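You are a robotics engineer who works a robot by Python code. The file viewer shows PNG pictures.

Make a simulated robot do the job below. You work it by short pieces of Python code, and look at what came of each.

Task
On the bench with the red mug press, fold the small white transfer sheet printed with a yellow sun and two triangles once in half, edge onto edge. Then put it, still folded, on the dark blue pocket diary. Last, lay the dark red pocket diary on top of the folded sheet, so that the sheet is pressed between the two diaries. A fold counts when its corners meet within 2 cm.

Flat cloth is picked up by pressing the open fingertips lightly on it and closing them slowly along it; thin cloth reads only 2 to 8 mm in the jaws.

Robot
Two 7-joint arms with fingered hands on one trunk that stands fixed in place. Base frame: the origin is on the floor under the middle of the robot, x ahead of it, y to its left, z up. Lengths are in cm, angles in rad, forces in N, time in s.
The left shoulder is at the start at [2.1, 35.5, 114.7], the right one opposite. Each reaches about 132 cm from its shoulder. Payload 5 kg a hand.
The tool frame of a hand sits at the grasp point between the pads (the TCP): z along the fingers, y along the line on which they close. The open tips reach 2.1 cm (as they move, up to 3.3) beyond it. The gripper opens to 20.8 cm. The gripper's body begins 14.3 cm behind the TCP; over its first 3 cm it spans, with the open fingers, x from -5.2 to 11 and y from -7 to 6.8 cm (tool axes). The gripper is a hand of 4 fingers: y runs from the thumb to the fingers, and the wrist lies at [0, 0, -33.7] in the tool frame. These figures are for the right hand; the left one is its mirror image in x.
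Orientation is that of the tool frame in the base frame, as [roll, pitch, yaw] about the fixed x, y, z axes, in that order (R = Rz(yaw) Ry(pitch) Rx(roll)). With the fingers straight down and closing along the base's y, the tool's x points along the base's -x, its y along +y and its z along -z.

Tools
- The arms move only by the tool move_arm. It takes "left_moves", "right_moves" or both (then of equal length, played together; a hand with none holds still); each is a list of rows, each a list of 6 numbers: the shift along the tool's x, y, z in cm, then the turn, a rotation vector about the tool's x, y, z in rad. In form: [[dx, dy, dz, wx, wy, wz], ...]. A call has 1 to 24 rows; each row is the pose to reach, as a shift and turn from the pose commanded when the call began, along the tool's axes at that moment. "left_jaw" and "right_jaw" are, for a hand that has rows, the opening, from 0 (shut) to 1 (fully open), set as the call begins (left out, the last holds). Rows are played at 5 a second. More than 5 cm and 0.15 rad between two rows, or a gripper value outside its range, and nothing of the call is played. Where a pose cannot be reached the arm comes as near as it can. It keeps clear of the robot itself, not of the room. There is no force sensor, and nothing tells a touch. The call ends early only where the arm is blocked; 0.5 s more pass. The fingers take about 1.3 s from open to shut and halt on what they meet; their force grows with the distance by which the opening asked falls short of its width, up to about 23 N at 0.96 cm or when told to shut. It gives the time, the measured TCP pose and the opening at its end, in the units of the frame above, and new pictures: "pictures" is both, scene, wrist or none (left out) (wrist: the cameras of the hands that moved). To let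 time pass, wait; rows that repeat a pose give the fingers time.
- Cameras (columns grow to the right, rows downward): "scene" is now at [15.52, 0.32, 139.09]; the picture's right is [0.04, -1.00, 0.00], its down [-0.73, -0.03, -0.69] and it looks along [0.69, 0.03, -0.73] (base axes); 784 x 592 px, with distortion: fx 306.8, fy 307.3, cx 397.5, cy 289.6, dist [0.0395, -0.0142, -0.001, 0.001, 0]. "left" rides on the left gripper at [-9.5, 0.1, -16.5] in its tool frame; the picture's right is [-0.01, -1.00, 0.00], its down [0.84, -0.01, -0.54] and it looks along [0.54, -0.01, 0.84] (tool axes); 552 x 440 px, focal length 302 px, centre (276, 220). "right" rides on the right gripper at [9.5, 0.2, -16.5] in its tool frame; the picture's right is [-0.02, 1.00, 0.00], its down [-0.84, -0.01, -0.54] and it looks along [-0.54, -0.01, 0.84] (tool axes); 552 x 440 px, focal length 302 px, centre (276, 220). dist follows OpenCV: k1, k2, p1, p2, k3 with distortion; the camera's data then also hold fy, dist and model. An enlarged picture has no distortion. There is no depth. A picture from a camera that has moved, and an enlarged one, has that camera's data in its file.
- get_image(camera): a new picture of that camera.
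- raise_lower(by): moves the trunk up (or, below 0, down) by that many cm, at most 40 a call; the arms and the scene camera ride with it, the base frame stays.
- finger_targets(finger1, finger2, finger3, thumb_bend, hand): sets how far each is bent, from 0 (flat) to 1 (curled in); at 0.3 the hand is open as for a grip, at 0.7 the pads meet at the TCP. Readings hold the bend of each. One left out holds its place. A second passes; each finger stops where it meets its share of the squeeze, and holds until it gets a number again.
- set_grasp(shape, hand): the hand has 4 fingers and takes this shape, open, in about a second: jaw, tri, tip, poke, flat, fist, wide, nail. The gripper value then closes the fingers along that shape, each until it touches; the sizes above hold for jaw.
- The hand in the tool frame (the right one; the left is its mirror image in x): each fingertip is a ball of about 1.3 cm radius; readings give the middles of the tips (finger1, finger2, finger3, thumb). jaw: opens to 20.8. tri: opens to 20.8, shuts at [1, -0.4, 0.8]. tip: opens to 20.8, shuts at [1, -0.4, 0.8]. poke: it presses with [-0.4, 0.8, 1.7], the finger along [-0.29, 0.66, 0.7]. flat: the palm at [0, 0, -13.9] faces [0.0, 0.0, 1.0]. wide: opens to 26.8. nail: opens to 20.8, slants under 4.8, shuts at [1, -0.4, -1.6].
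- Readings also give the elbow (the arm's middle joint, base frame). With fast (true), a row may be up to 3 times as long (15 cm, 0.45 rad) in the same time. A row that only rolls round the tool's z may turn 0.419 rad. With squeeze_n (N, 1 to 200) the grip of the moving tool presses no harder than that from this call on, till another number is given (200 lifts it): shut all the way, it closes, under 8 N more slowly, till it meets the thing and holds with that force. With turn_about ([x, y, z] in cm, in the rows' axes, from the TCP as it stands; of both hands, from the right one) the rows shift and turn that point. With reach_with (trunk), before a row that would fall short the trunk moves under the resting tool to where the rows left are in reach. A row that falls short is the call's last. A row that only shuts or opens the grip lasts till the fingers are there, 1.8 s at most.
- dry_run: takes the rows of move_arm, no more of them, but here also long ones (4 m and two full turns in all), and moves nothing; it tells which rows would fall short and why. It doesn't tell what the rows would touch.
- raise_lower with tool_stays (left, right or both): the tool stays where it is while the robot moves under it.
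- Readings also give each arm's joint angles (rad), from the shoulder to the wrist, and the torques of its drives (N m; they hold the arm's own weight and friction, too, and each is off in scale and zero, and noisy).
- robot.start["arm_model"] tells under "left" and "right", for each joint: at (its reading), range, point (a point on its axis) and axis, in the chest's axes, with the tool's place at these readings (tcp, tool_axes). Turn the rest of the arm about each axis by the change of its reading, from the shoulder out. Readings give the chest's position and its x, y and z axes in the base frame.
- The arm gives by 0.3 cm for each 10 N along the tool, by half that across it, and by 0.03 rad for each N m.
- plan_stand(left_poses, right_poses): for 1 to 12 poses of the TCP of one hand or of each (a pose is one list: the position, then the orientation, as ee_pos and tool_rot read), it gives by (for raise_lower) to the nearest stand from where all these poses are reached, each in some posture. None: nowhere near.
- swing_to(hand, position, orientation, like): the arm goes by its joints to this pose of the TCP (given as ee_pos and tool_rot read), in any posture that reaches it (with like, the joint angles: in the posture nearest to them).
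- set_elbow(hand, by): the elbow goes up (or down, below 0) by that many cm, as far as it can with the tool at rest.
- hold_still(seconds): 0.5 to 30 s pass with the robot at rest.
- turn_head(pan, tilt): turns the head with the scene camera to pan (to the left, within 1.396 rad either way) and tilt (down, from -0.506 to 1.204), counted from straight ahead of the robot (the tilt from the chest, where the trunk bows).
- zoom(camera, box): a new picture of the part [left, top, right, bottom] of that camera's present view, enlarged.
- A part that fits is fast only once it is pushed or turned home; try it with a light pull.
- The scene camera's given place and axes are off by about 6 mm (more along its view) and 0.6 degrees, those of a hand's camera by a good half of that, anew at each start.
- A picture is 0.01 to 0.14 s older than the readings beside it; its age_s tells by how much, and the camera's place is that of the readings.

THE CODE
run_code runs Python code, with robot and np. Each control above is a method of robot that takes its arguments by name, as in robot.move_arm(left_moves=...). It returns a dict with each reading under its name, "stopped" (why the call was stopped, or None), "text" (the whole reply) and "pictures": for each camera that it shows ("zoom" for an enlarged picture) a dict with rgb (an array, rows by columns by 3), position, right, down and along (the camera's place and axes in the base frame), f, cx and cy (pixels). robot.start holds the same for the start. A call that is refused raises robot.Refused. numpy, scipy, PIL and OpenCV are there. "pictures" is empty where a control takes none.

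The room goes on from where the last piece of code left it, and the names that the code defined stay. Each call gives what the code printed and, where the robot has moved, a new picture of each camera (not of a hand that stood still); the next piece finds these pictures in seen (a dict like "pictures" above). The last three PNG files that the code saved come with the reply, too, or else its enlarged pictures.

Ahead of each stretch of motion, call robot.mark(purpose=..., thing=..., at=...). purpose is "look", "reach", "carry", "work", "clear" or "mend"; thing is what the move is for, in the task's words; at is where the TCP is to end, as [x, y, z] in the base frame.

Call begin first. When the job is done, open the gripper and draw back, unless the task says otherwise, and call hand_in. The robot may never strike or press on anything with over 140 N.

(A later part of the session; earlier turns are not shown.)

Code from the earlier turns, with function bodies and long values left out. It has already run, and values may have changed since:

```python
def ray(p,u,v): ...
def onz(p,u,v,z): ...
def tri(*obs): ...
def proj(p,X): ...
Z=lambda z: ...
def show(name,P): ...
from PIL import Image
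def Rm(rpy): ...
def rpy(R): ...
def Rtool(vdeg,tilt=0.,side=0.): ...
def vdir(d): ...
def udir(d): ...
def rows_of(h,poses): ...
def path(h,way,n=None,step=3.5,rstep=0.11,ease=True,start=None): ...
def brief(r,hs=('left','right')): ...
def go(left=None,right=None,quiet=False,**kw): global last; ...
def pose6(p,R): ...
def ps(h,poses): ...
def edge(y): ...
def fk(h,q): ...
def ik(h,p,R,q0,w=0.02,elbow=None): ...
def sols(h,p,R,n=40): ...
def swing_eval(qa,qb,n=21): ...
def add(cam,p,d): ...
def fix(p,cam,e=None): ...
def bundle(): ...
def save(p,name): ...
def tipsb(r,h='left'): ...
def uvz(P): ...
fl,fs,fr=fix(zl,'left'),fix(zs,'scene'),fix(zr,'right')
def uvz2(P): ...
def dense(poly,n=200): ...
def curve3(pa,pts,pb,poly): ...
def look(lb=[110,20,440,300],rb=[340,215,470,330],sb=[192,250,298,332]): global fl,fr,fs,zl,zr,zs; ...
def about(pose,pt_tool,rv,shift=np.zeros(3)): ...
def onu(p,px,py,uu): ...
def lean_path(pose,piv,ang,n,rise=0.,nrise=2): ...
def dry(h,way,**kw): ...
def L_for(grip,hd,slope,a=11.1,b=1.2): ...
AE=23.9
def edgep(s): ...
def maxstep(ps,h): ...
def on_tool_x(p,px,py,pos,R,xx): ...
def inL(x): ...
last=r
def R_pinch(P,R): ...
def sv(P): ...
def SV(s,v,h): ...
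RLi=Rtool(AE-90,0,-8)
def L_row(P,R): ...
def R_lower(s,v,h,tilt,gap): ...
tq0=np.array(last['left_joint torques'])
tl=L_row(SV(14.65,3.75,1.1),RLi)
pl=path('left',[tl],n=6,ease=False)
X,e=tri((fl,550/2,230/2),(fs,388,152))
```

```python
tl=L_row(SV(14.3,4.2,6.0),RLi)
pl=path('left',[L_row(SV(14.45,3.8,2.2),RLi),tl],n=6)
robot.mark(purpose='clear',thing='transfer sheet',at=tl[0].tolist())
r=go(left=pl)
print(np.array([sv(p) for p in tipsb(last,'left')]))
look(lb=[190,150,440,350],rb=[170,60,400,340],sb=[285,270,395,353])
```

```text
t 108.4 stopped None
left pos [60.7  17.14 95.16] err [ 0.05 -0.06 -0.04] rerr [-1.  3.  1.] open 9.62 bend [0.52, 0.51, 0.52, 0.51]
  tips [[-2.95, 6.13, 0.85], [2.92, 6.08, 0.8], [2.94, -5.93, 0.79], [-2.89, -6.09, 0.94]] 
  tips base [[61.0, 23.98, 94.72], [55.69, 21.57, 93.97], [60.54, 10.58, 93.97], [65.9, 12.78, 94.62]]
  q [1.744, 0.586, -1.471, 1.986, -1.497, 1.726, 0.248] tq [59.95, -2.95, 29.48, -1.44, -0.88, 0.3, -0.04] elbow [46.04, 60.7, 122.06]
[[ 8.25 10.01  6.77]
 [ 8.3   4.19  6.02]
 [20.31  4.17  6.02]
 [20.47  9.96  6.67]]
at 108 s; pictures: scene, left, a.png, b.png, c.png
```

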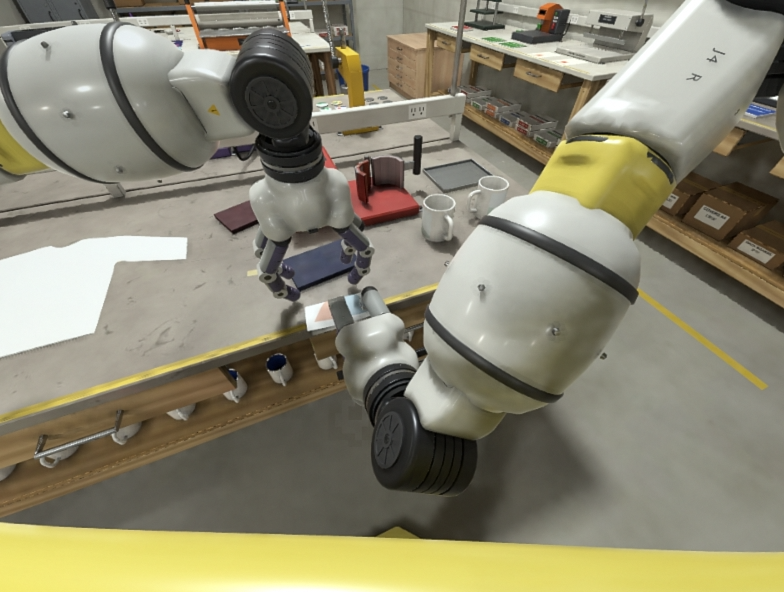

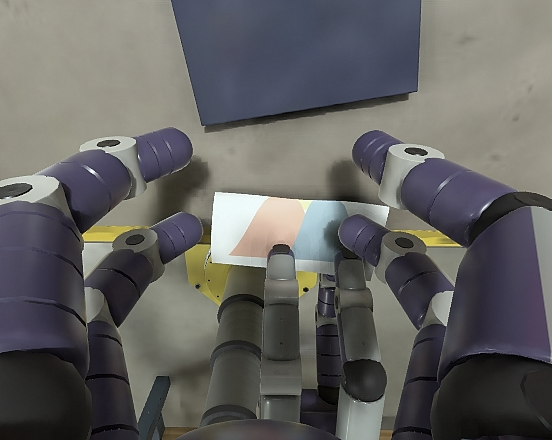

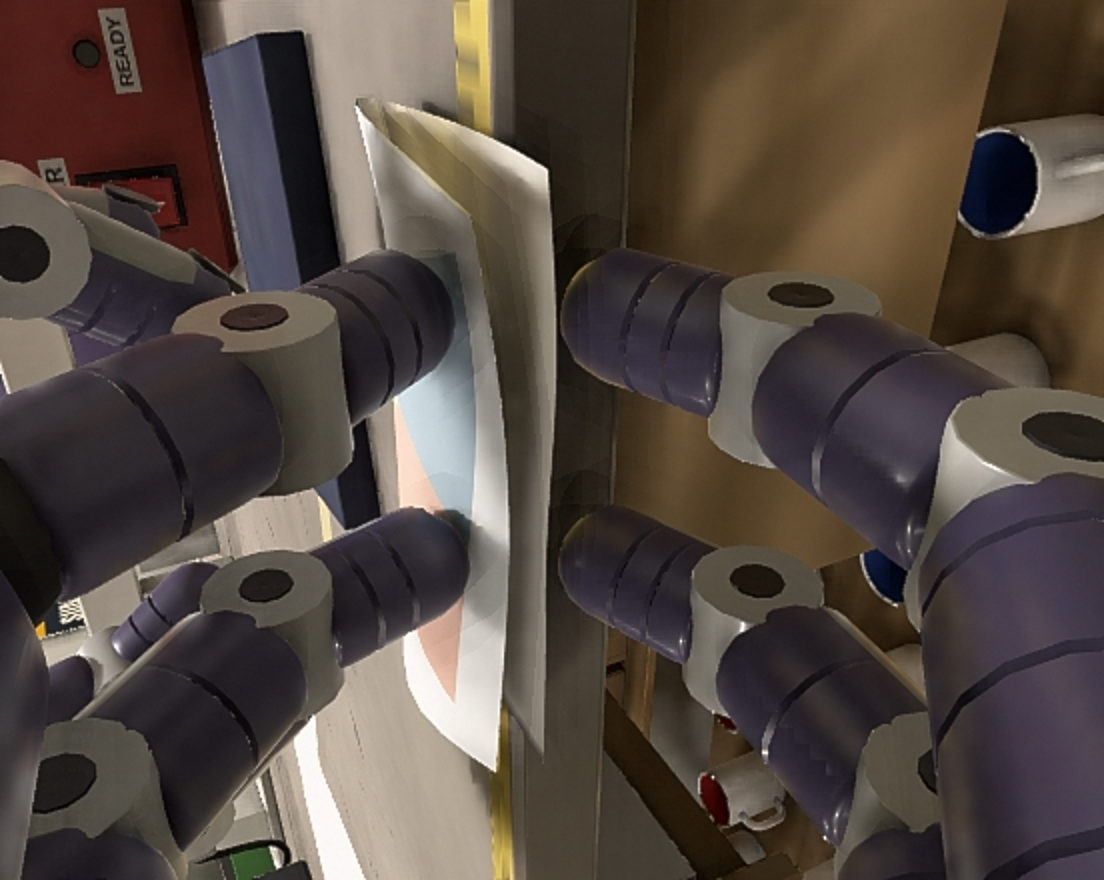

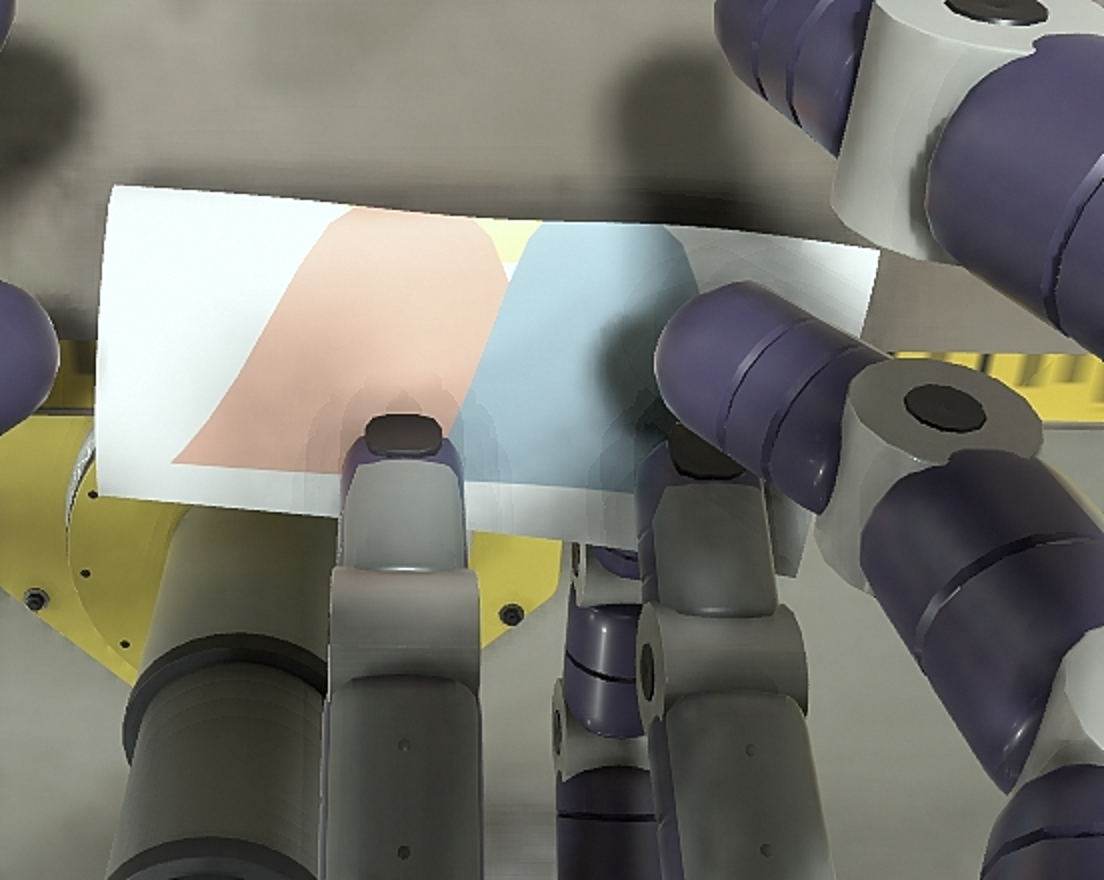

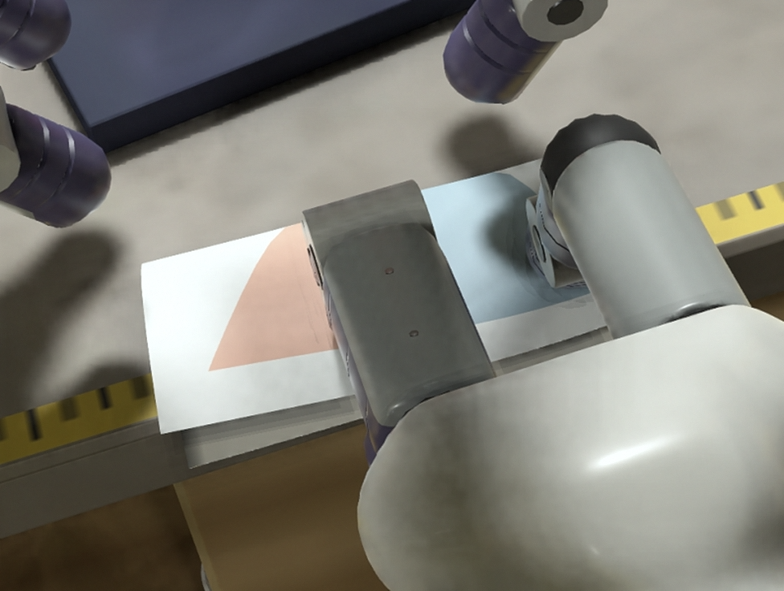

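```python
X,e=tri((fl,113/2,185/2),(fs,142,263)); print('ridgeL',sv(X),e)
X,e=tri((fl,879/2,250/2),(fr,357/2,100/2)); print('ridgeR',sv(X),e)
TL,e=tri((fl,98/2,494/2),(fs,161,434),(fr,496/2,771/2)); print('topL',sv(TL),e)
BL,e=tri((fs,191,468),(fr,543/2,753/2)); print('botL',sv(BL),e, np.linalg.norm(TL-BL))
BR,e=tri((fl,795/2,577/2),(fr,549/2,171/2)); print('botR',sv(BR),e)
for h in (1.5,2,2.5): print('topR',sv(onz(fr,469/2,213/2,87.95+h)))
X,e=tri((fl,172/2,463/2),(fs,209,371),(fr,455/2,701/2)); print('pink',sv(X),e)
print(np.array([sv(p) for p in tipsb(last,'right')]))
```

```text
ridgeL [9.62 5.34 0.64] [0.0, 0.0]
ridgeR [24.28  4.59  1.59] [0.04, 0.04]
topL [ 8.91 -1.51  1.29] [0.17, 0.11, 0.2]
botL [ 9.49 -2.23  0.34] [0.07, 0.07] 1.3337560557861945
botR [24.2  -3.46  0.89] [0.09, 0.09]
topR [23.21 -1.44  1.5 ]
topR [23.57 -2.65  2.  ]
topR [23.93 -3.86  2.5 ]
pink [10.61 -0.34  1.88] [0.16, 0.1, 0.18]
[[21.07 -2.49 -1.61]
 [15.17 -2.41 -1.64]
 [15.22 -0.61  2.45]
 [21.25 -0.41  2.52]]
at 108 s; pictures: none, as the robot has not moved
```

```python
RL2=Rtool(AE-90-3,0,-8)
tl=L_row(SV(21.2,3.75,1.1),RL2)
print(dry('left',[tl]))
pl=path('left',[L_row(SV(19.5,3.9,5.6),RL2),L_row(SV(21.2,3.75,3.6),RL2)],n=6,ease=False)
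pl+=path('left',[tl],n=4,start=pl[-1],ease=False)
print(maxstep(pl,'left'))
robot.mark(purpose='work',thing='transfer sheet',at=tl[0].tolist())
r=go(left=pl,left_jaw=0.02)
print(np.array([sv(p) for p in tipsb(last,'left')]))
print(np.array(last['left_joint torques'])-tq0)
look(lb=[70,170,370,410],rb=[170,60,400,340],sb=[285,270,395,353])
```

```text
every row is in reach
(np.float64(1.562654964623193), 0.013001095298911651)
t 110.8 stopped None
left pos [63.   10.62 90.68] err [-0.09  0.04  0.38] rerr [3. 6. 2.] open 0.51 bend [0.69, 0.69, 0.7, 0.69]
  tips [[-2.91, 1.47, 0.84], [3.02, 1.41, 0.79], [2.91, -1.41, 0.73], [-2.84, -1.44, 0.82]] 
  tips base [[65.28, 13.06, 90.23], [59.8, 10.91, 89.49], [60.9, 8.31, 89.57], [66.25, 10.31, 90.25]]
  q [1.686, 0.463, -1.504, 1.892, -1.569, 1.677, 0.218] tq [55.2, -2.07, 24.86, 0.17, -0.51, 0.2, -0.01] elbow [48.88, 55.03, 119.85]
[[19.97  9.51  2.28]
 [19.71  3.63  1.54]
 [22.53  3.57  1.62]
 [22.87  9.27  2.3 ]]
[-4.92 -0.18 -5.62  1.42  0.28 -0.12  0.12]
at 111 s; pictures: scene, left, a.png, b.png, c.png
```

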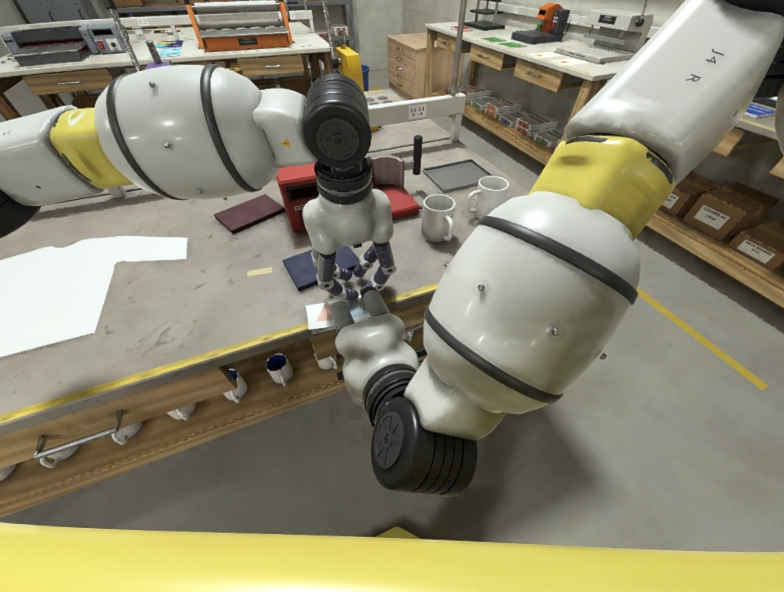

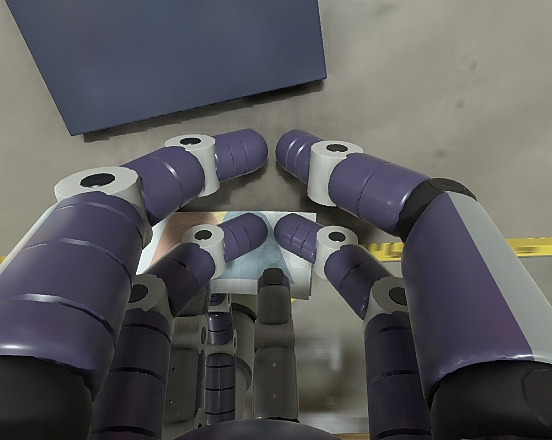

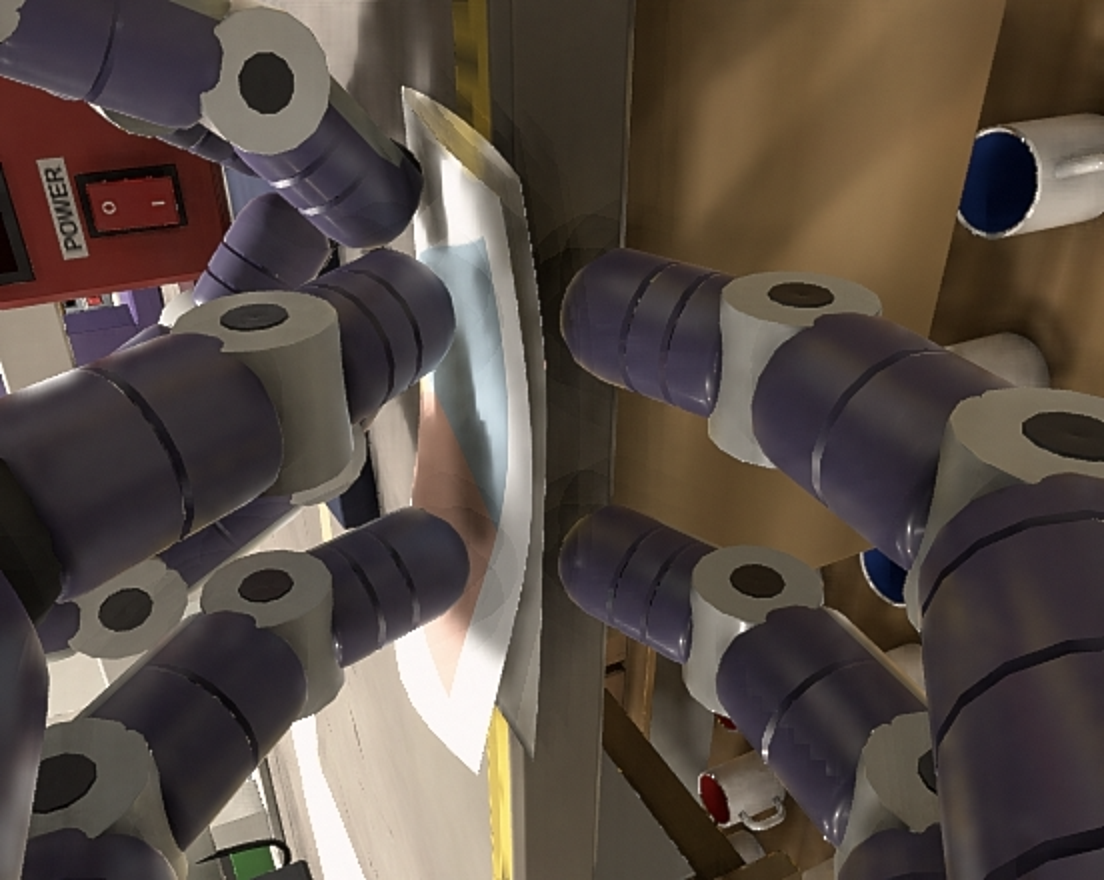

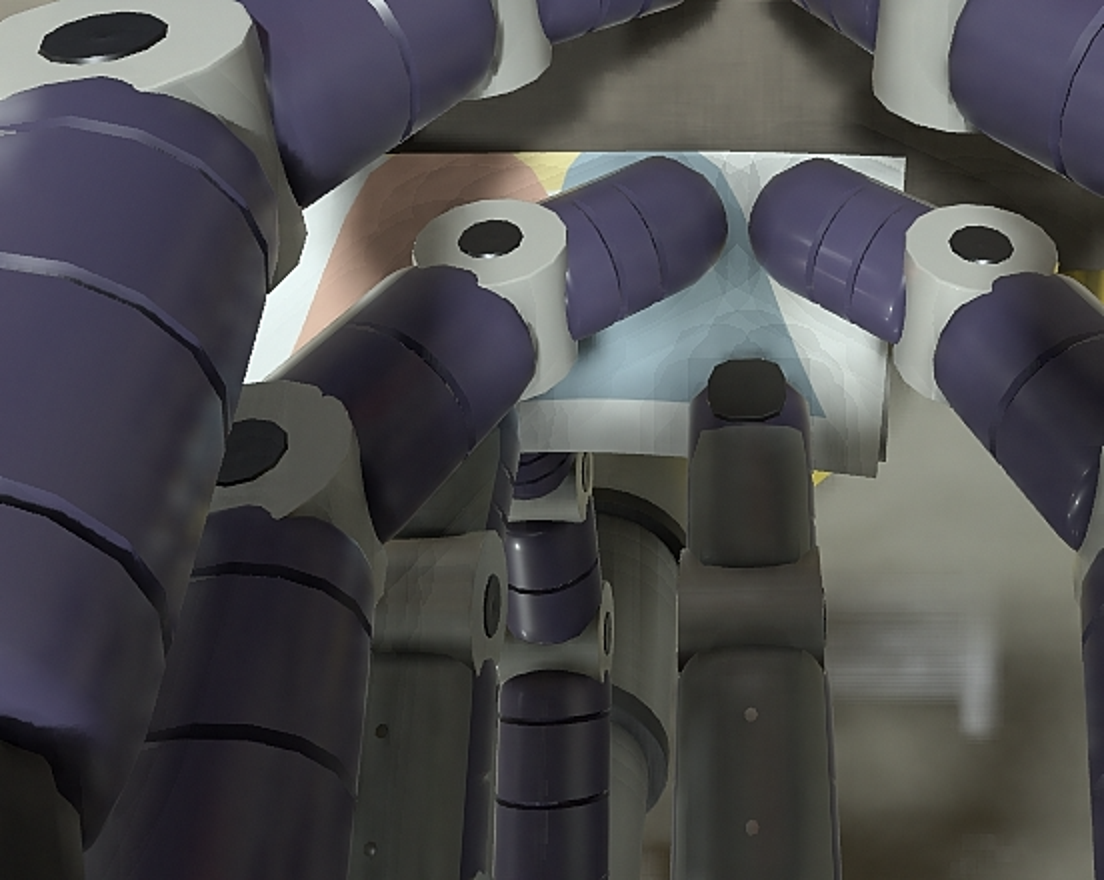

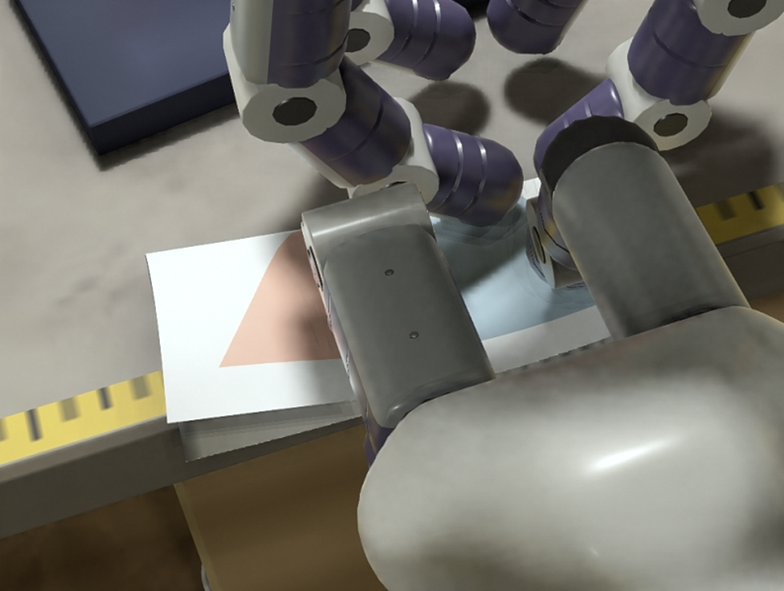

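```python
tr=R_lower(18.2,-2.5,-1.7,64,4.0)
tl=L_row(SV(18.0,4.3,5.0),RL2)
pl=path('left',[L_row(SV(20.9,3.8,2.8),RL2),tl],n=6)
pr=path('right',[tr],n=2,ease=False)+[tr]*4
robot.mark(purpose='clear',thing='transfer sheet',at=tl[0].tolist())
r=go(left=pl,right=pr,right_jaw=4.0/20.8)
print(np.array([sv(p) for p in tipsb(last,'right')]))
look(lb=[130,150,400,366],rb=[170,60,400,340],sb=[285,270,395,353])
```

```text
t 112.4 stopped None
left pos [62.13 13.71 94.1 ] err [-0.17 -0.02 -0.1 ] rerr [ 2. -2.  2.] open 0.4 bend [0.69, 0.69, 0.69, 0.69]
  tips [[-2.91, 1.47, 0.84], [2.99, 1.5, 0.88], [2.97, -1.51, 0.9], [-2.84, -1.44, 0.82]] 
  tips base [[64.41, 16.15, 93.68], [58.95, 14.11, 92.8], [60.04, 11.3, 92.79], [65.38, 13.4, 93.69]]
  q [1.717, 0.524, -1.471, 1.937, -1.529, 1.712, 0.204] tq [62.29, -2.58, 30.92, -1.69, -0.78, 0.23, 0.1] elbow [47.6, 57.64, 121.37]
right pos [54.22  9.93 89.79] err [-0.02 -0.17  0.21] rerr [ 2.  3. -1.] open 3.93 bend [0.62, 0.62, 0.62, 0.63]
  tips [[2.84, 3.27, 0.9], [-2.92, 3.31, 0.96], [-2.9, -3.29, 0.81], [3.02, -3.25, 0.92]] 
  tips base [[54.8, 7.08, 86.46], [52.51, 12.36, 86.39], [55.03, 13.46, 92.39], [57.49, 8.08, 92.32]]
  q [2.117, -0.093, -2.161, 2.402, -2.628, 1.468, 2.44] tq [42.18, 10.28, 9.59, -12.11, -2.57, 3.48, -0.14] elbow [46.25, -27.56, 138.87]
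[[21.19 -2.5  -1.49]
 [15.43 -2.45 -1.56]
 [15.44  0.3   4.44]
 [21.36  0.37  4.37]]
at 112 s; pictures: scene, right, left, a.png, b.png, c.png
```

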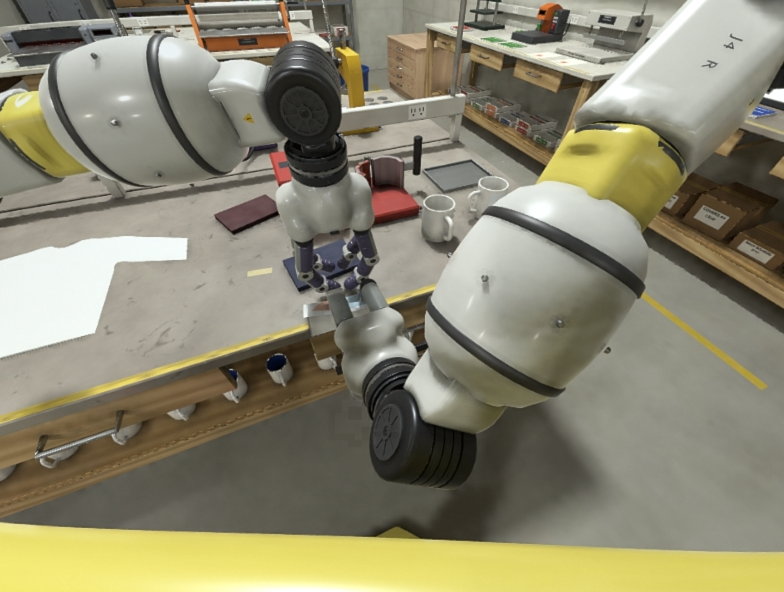

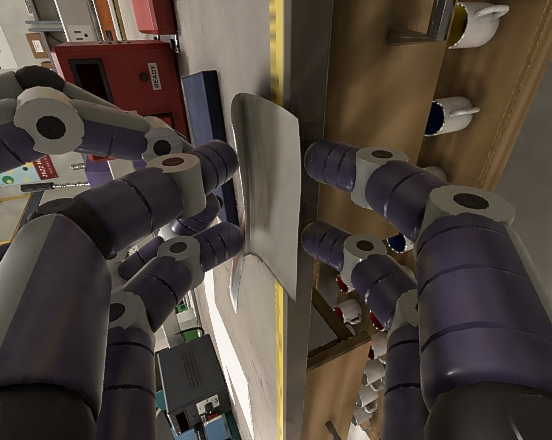

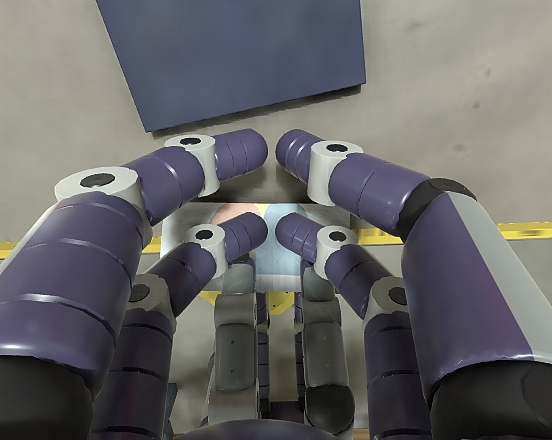

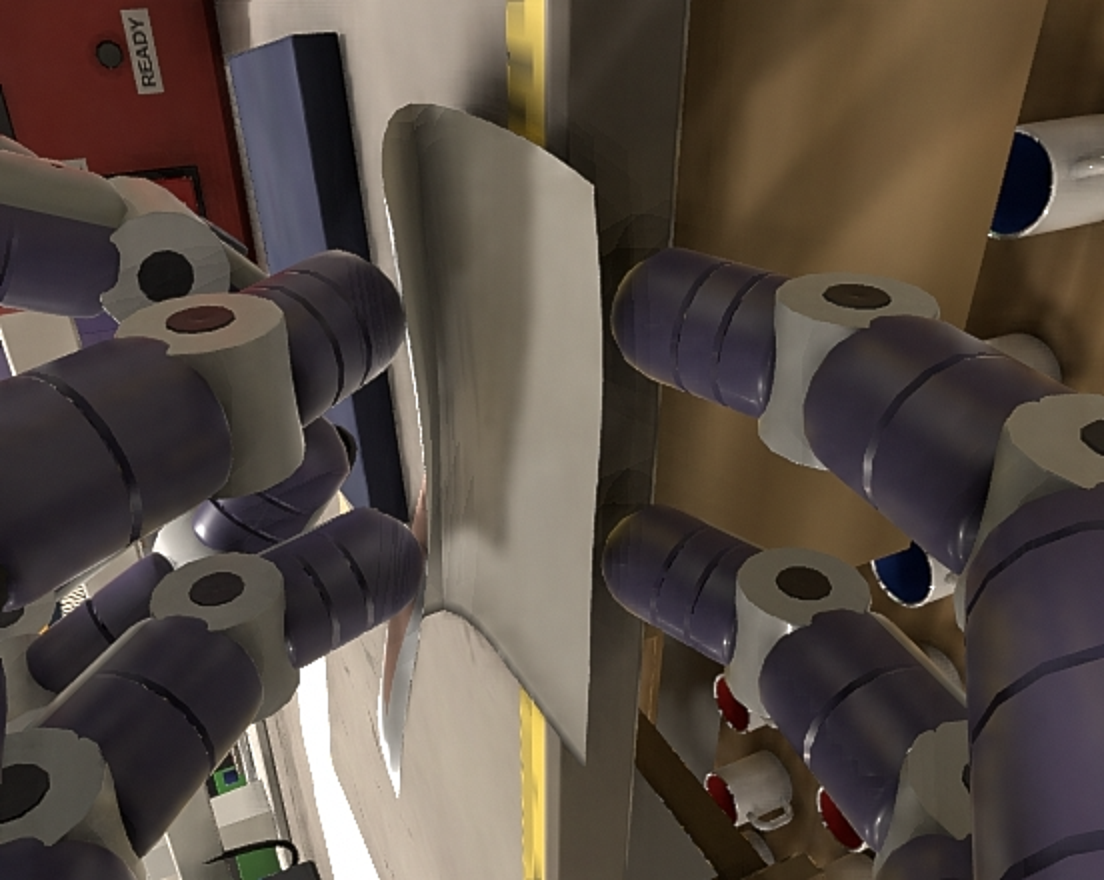

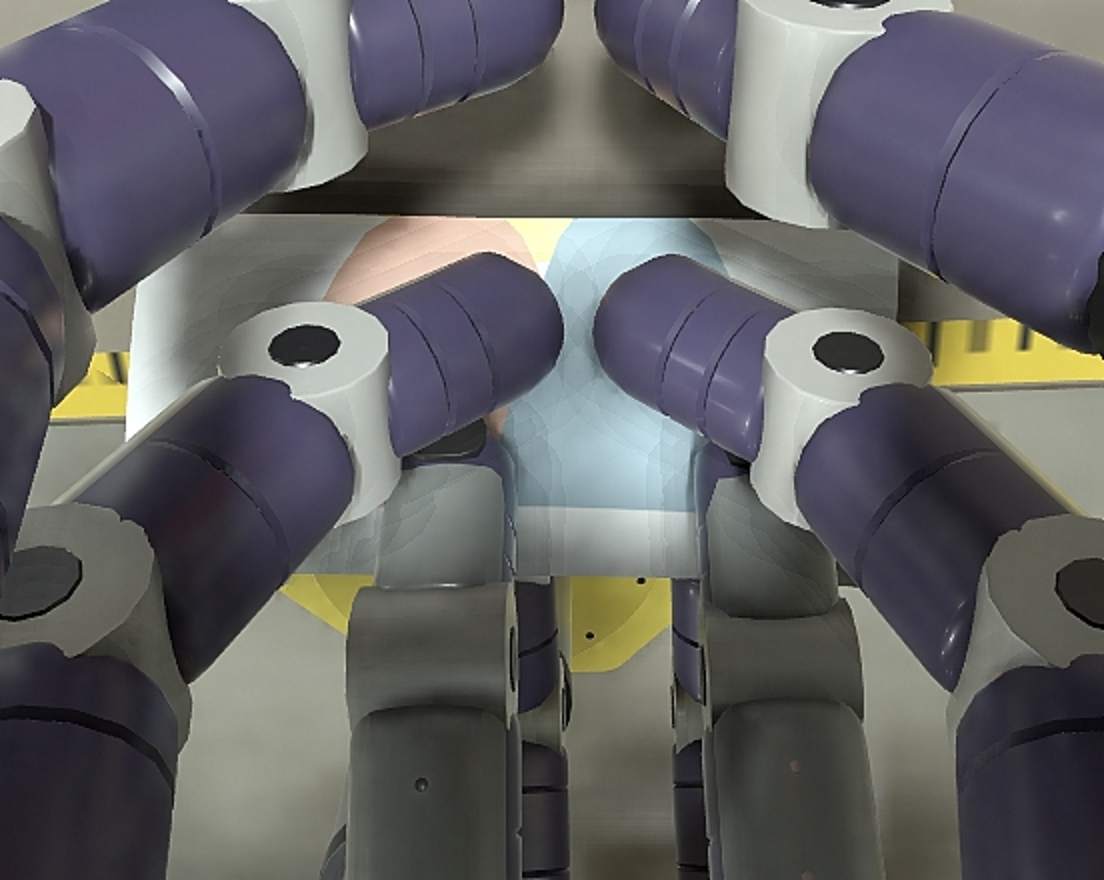

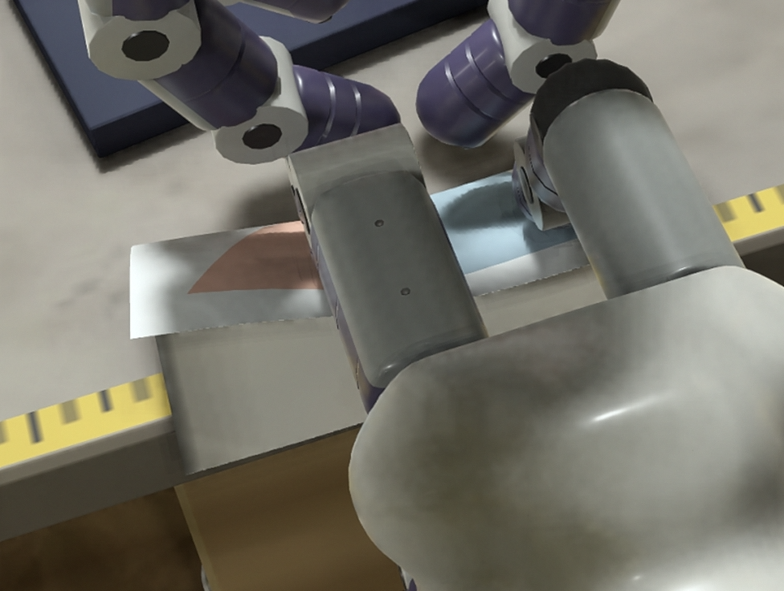

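```python
z1=Z(robot.zoom(camera='right', box=[215,80,315,160])); Image.fromarray(z1['rgb']).resize((1104,880),Image.BICUBIC).save('a.png')
z2=Z(robot.zoom(camera='right', box=[215,240,315,320])); Image.fromarray(z2['rgb']).resize((1104,880),Image.BICUBIC).save('b.png')
z3=Z(robot.zoom(camera='scene', box=[200,160,340,266])); save(z3,'c.png')
f1=fix(z1,'right');f2=fix(z2,'right');f3=fix(z3,'scene')
```

```text
at 112 s; pictures: a.png, b.png, c.png
```

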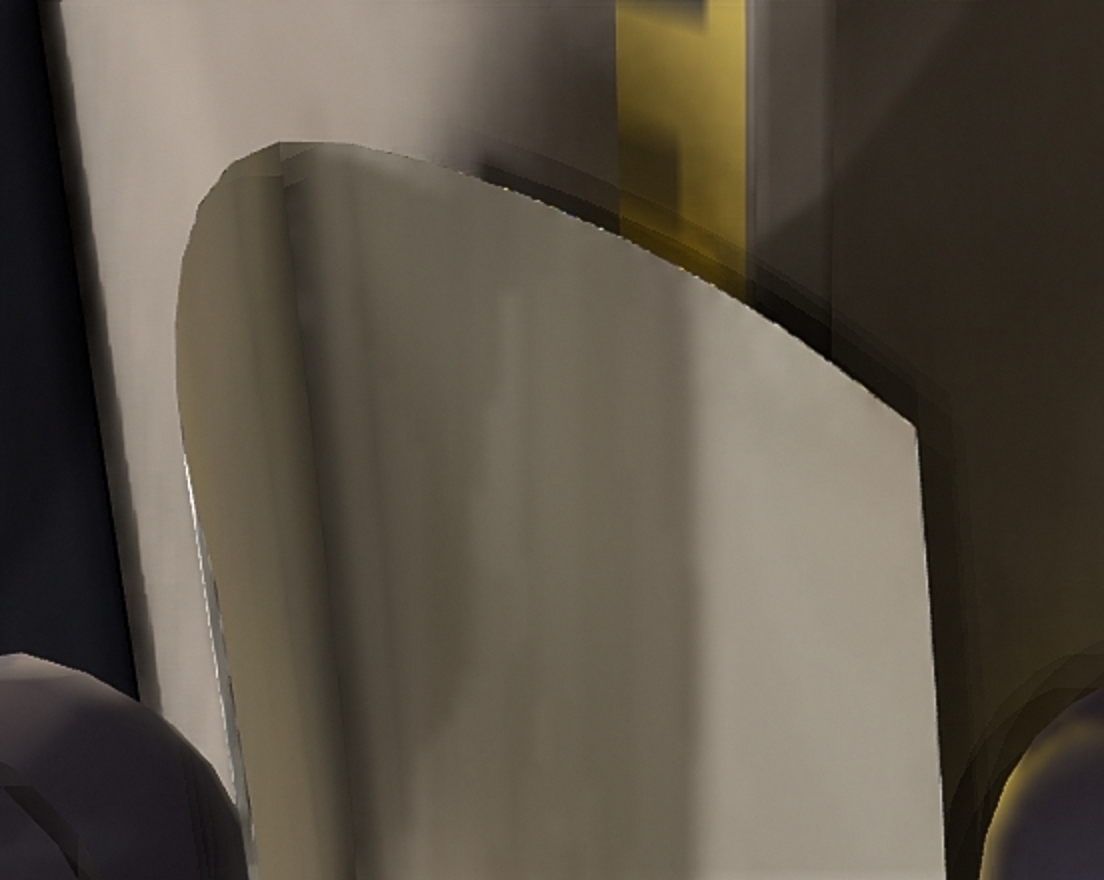

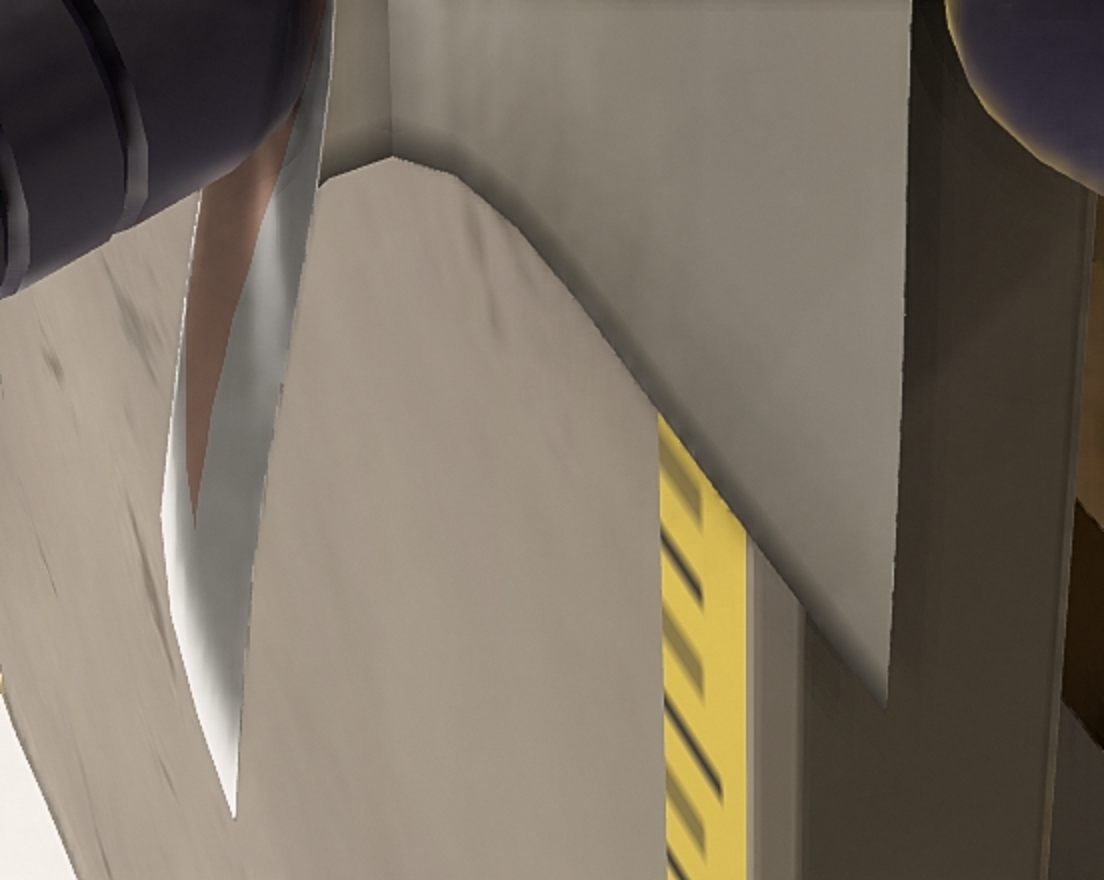

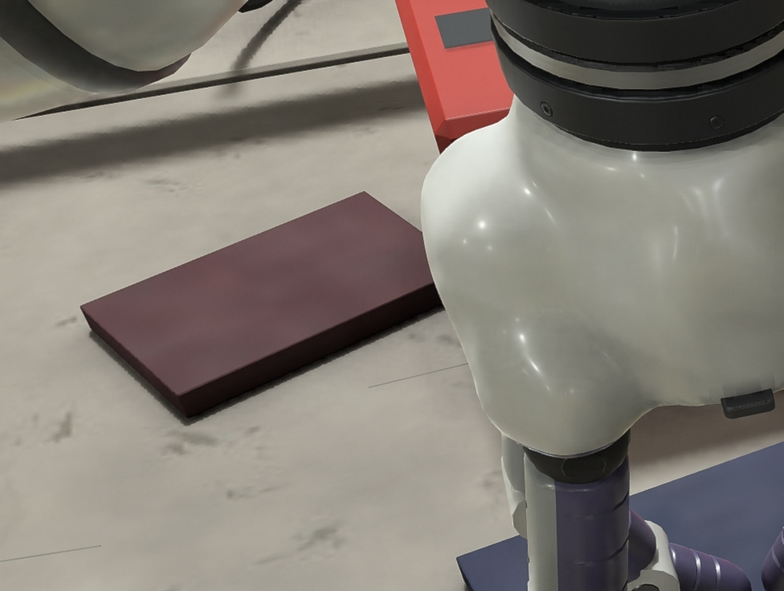

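```python
def on_s(p,u,v,s0):
    o,d=ray(p,u,v); a=sv(o); b=sv(o+d)-a; return a+b*(s0-a[0])/b[0]
L=[(887,707),(803,603),(745,528),(657,410),(580,303),(517,226),(453,175),(393,157),(328,180)]
P=np.array([on_s(f2,u/2,v/2,9.5) for u,v in L]); print(P)
d=np.diff(P[:,1:],axis=0); print(np.linalg.norm(d,axis=1),np.degrees(np.arctan2(d[:,1],d[:,0])))
print('top',[on_s(f2,u/2,v/2,9.3).round(2).tolist() for u,v in ((200,190),(181,320),(161,510),(170,610),(234,820))])
Rr=[(916,428),(832,360),(750,303),(620,237),(500,187),(410,156),(345,144),(281,142),(235,168),(198,206),(183,255),(176,330),(182,430)]
P=np.array([on_s(f1,u/2,v/2,24.4) for u,v in Rr]); print(P)
d=np.diff(P[:,1:],axis=0); print(np.linalg.norm(d,axis=1),np.degrees(np.arctan2(d[:,1],d[:,0])))
for n,(u,v) in dict(FL=(80,307),FR=(364,191),NL=(179,396)).items(): print(n,onz(f3,u,v,89.25))
print('NLb',onz(f3,188,418,87.95))
```

```text
[[ 9.5  -2.7   0.35]
 [ 9.5  -1.54  0.42]
 [ 9.5  -0.67  0.46]
 [ 9.5   0.8   0.49]
 [ 9.5   2.23  0.51]
 [ 9.5   3.37  0.58]
 [ 9.5   4.24  0.8 ]
 [ 9.5   4.71  1.18]
 [ 9.5   4.67  1.8 ]]
[1.16 0.88 1.47 1.43 1.14 0.91 0.6  0.63] [ 3.47  2.36  1.47  0.65  3.56 14.25 38.76 93.47]
top [[9.3, 5.29, 2.78], [9.3, 3.75, 3.49], [9.3, 1.73, 4.35], [9.3, 0.7, 4.62], [9.3, -1.39, 4.86]]
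[[24.4  -4.51  1.64]
 [24.4  -3.29  1.38]
 [24.4  -2.09  1.18]
 [24.4  -0.4   1.08]
 [24.4   1.14  1.09]
 [24.4   2.25  1.18]
 [24.4   2.79  1.37]
 [24.4   3.04  1.68]
 [24.4   2.4   2.2 ]
 [24.4   1.46  2.75]
 [24.4   0.29  3.24]
 [24.4  -1.29  3.82]
 [24.4  -3.06  4.4 ]]
[1.25 1.22 1.69 1.54 1.11 0.58 0.4  0.82 1.09 1.27 1.68 1.86] [-11.96  -9.44  -3.58   0.47   4.56  19.55  51.23 140.92 149.6  157.3  159.88 161.87]
FL [89.8  54.09 89.25]
FR [101.6   43.36  89.25]
NL [82.47 46.08 89.25]
NLb [82.48 46.15 87.95]
at 112 s; pictures: none, as the robot has not moved
```

```python
for h in (1.2,1.8):
    print(h,[np.round(sv(onz(fl,u/2,v/2,87.95+h)),2).tolist() for u,v in ((240,213),(540,218),(830,222))])
tr=R_lower(18.2,-2.3,-1.5,62,1.6)
tl=L_row(SV(17.0,3.65,1.15),RL2)
print(dry('right',[tr]),dry('left',[tl]))
pr=path('right',[tr],n=2,ease=False)+[tr]*5
pl=path('left',[L_row(SV(17.2,3.75,3.6),RL2),tl],n=7)
robot.mark(purpose='work',thing='transfer sheet',at=tl[0].tolist())
r=go(left=pl,right=pr,right_jaw=1.6/20.8)
print(np.array([sv(p) for p in tipsb(last,'right')]))
print(np.array([sv(p) for p in tipsb(last,'left')]))
look(lb=[130,170,420,400],rb=[170,60,400,340],sb=[285,270,395,353])
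```

```text
1.2 [[11.36, 5.28, 1.2], [17.26, 4.91, 1.2], [23.02, 4.58, 1.2]]
1.8 [[11.55, 5.5, 1.8], [17.3, 5.15, 1.8], [22.9, 4.82, 1.8]]
every row is in reach every row is in reach
t 114.3 stopped None
left pos [61.23 14.29 90.9 ] err [-0.07 -0.09  0.55] rerr [ 2. 10.  2.] open 0.42 bend [0.69, 0.69, 0.69, 0.69]
  tips [[-2.91, 1.47, 0.84], [2.99, 1.5, 0.88], [2.97, -1.51, 0.9], [-2.84, -1.44, 0.82]] 
  tips base [[63.51, 16.73, 90.44], [58.03, 14.68, 89.64], [59.12, 11.87, 89.62], [64.47, 13.98, 90.46]]
  q [1.679, 0.545, -1.501, 1.974, -1.567, 1.677, 0.218] tq [52.63, -3.07, 25.83, 0.79, -0.36, -0.03, 0.0] elbow [47.13, 58.74, 119.89]
right pos [54.01  9.94 88.7 ] err [-0.   -0.05  0.01] rerr [1. 3. 0.] open 1.4 bend [0.67, 0.67, 0.67, 0.67]
  tips [[2.89, 1.93, 0.83], [-2.9, 2.07, 0.95], [-2.9, -2.0, 0.78], [3.05, -2.04, 0.86]] 
  tips base [[55.02, 7.22, 86.61], [52.72, 12.54, 86.42], [54.33, 13.25, 90.1], [56.81, 7.84, 90.1]]
  q [2.103, -0.094, -2.162, 2.393, -2.611, 1.449, 2.429] tq [43.51, 10.66, 9.55, -11.59, -2.55, 3.18, -0.19] elbow [46.54, -27.95, 138.56]
[[21.14 -2.24 -1.34]
 [15.35 -2.18 -1.53]
 [15.35 -0.43  2.15]
 [21.3  -0.35  2.15]]
[[15.89  9.37  2.49]
 [15.55  3.54  1.69]
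 [18.55  3.4   1.67]
 [18.8   9.14  2.51]]
at 114 s; pictures: scene, right, left, a.png, b.png, c.png
```

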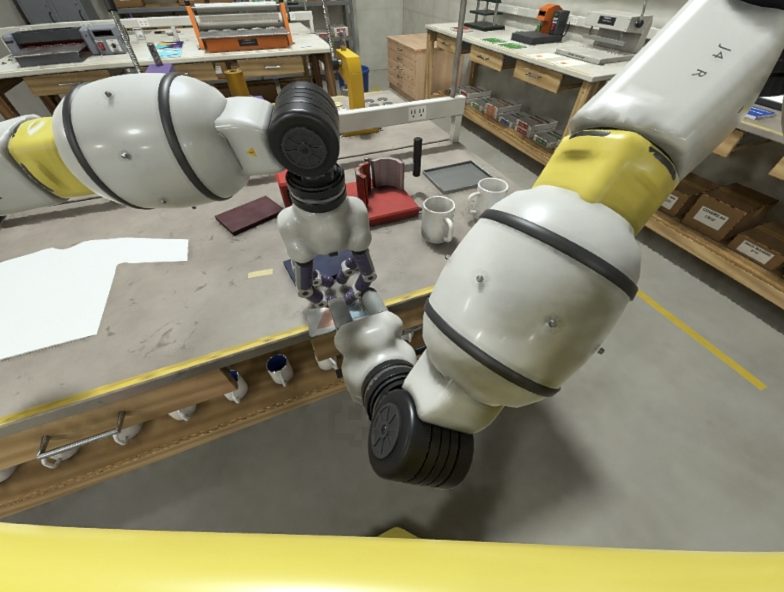

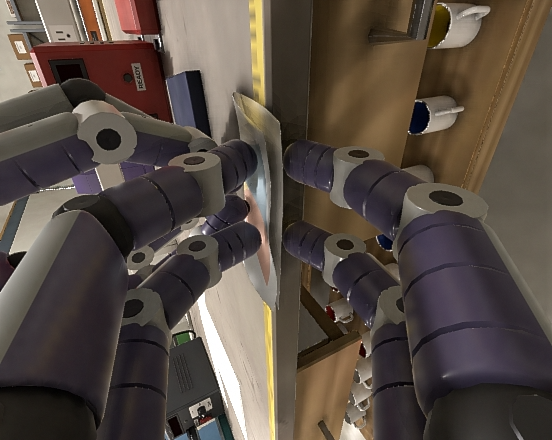

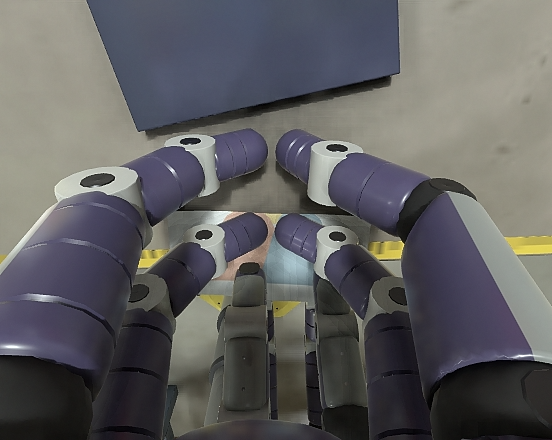

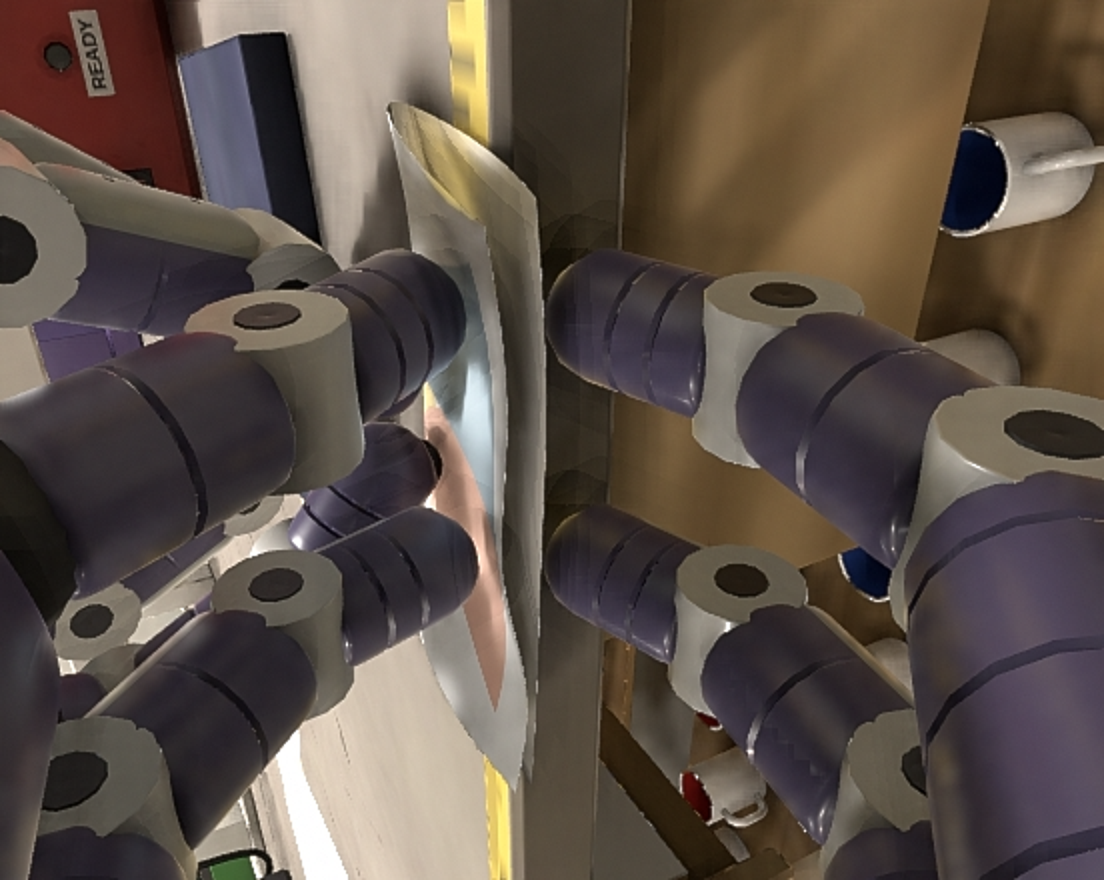

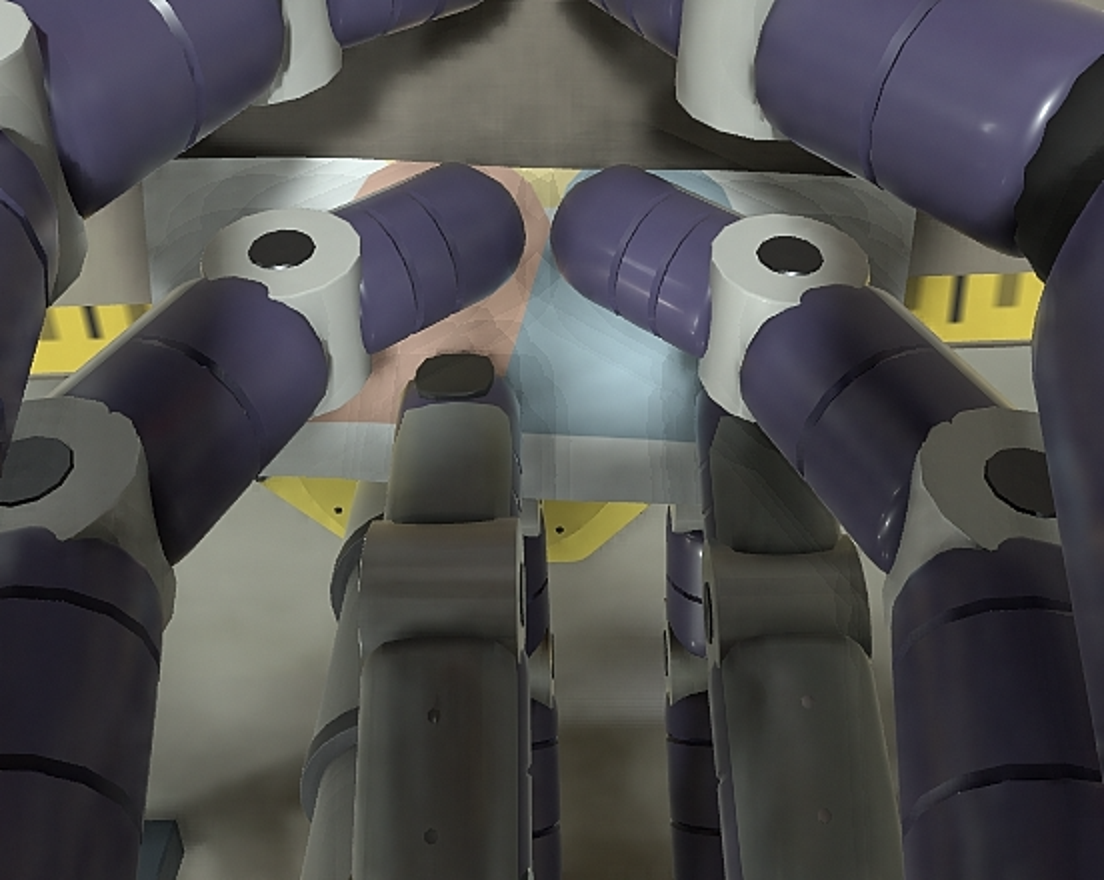

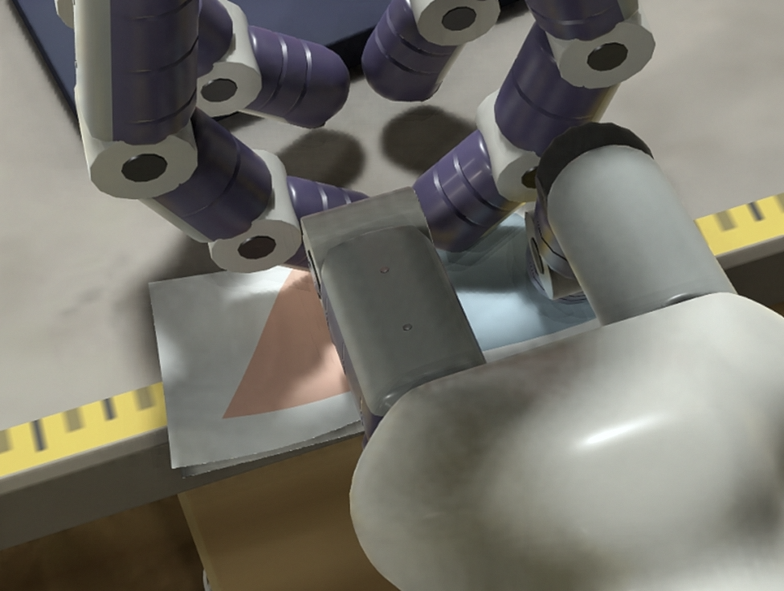

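```python
TL,e=tri((fs,173,468),(fr,515/2,790/2)); print('topL',sv(TL),e)
BL,e=tri((fs,183,478),(fr,532/2,780/2)); print('botL',sv(BL),e, np.linalg.norm(TL-BL))
for h in (0.4,0.8,1.2):
    print(h,'top edge',[np.round(sv(onz(fl,u/2,v/2,87.95+h)),2).tolist() for u,v in ((265,476),(385,487),(530,499),(690,503))])
    print(h,'ridge',[np.round(sv(onz(fl,u/2,v/2,87.95+h)),2).tolist() for u,v in ((180,158),(540,168),(850,176))])
for h in (0.5,0.8,1.1,1.5,2): print('topR',sv(onz(fr,485/2,225/2,87.95+h)),'botR',sv(onz(fr,537/2,200/2,87.95+h)))
print(sv(onz(fl,913/2,210/2,88.9)),sv(onz(fl,145/2,190/2,88.6)))
```

```text
topL [ 9.05 -2.36  1.28] [0.08, 0.08]
botL [ 9.22 -2.42  0.82] [0.1, 0.1] 0.4969440996091635
0.4 top edge [[10.7, -2.67, 0.4], [13.3, -3.09, 0.4], [16.48, -3.56, 0.4], [20.02, -3.82, 0.4]]
0.4 ridge [[10.19, 4.94, 0.4], [17.06, 4.45, 0.4], [23.03, 4.04, 0.4]]
0.8 top edge [[10.84, -2.36, 0.8], [13.38, -2.76, 0.8], [16.5, -3.22, 0.8], [19.98, -3.48, 0.8]]
0.8 ridge [[10.34, 5.11, 0.8], [17.07, 4.63, 0.8], [22.92, 4.22, 0.8]]
1.2 top edge [[10.98, -2.04, 1.2], [13.47, -2.44, 1.2], [16.52, -2.89, 1.2], [19.93, -3.14, 1.2]]
1.2 ridge [[10.49, 5.28, 1.2], [17.08, 4.81, 1.2], [22.82, 4.41, 1.2]]
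topR [22.51  0.15  0.5 ] botR [23.49 -2.01  0.5 ]
topR [22.72 -0.49  0.8 ] botR [23.66 -2.57  0.8 ]
topR [22.92 -1.12  1.1 ] botR [23.82 -3.12  1.1 ]
topR [23.19 -1.97  1.5 ] botR [24.04 -3.86  1.5 ]
topR [23.52 -3.02  2.  ] botR [24.32 -4.78  2.  ]
[24.13  3.53  0.95] [9.5  4.41 0.65]
at 114 s; pictures: none, as the robot has not moved
```

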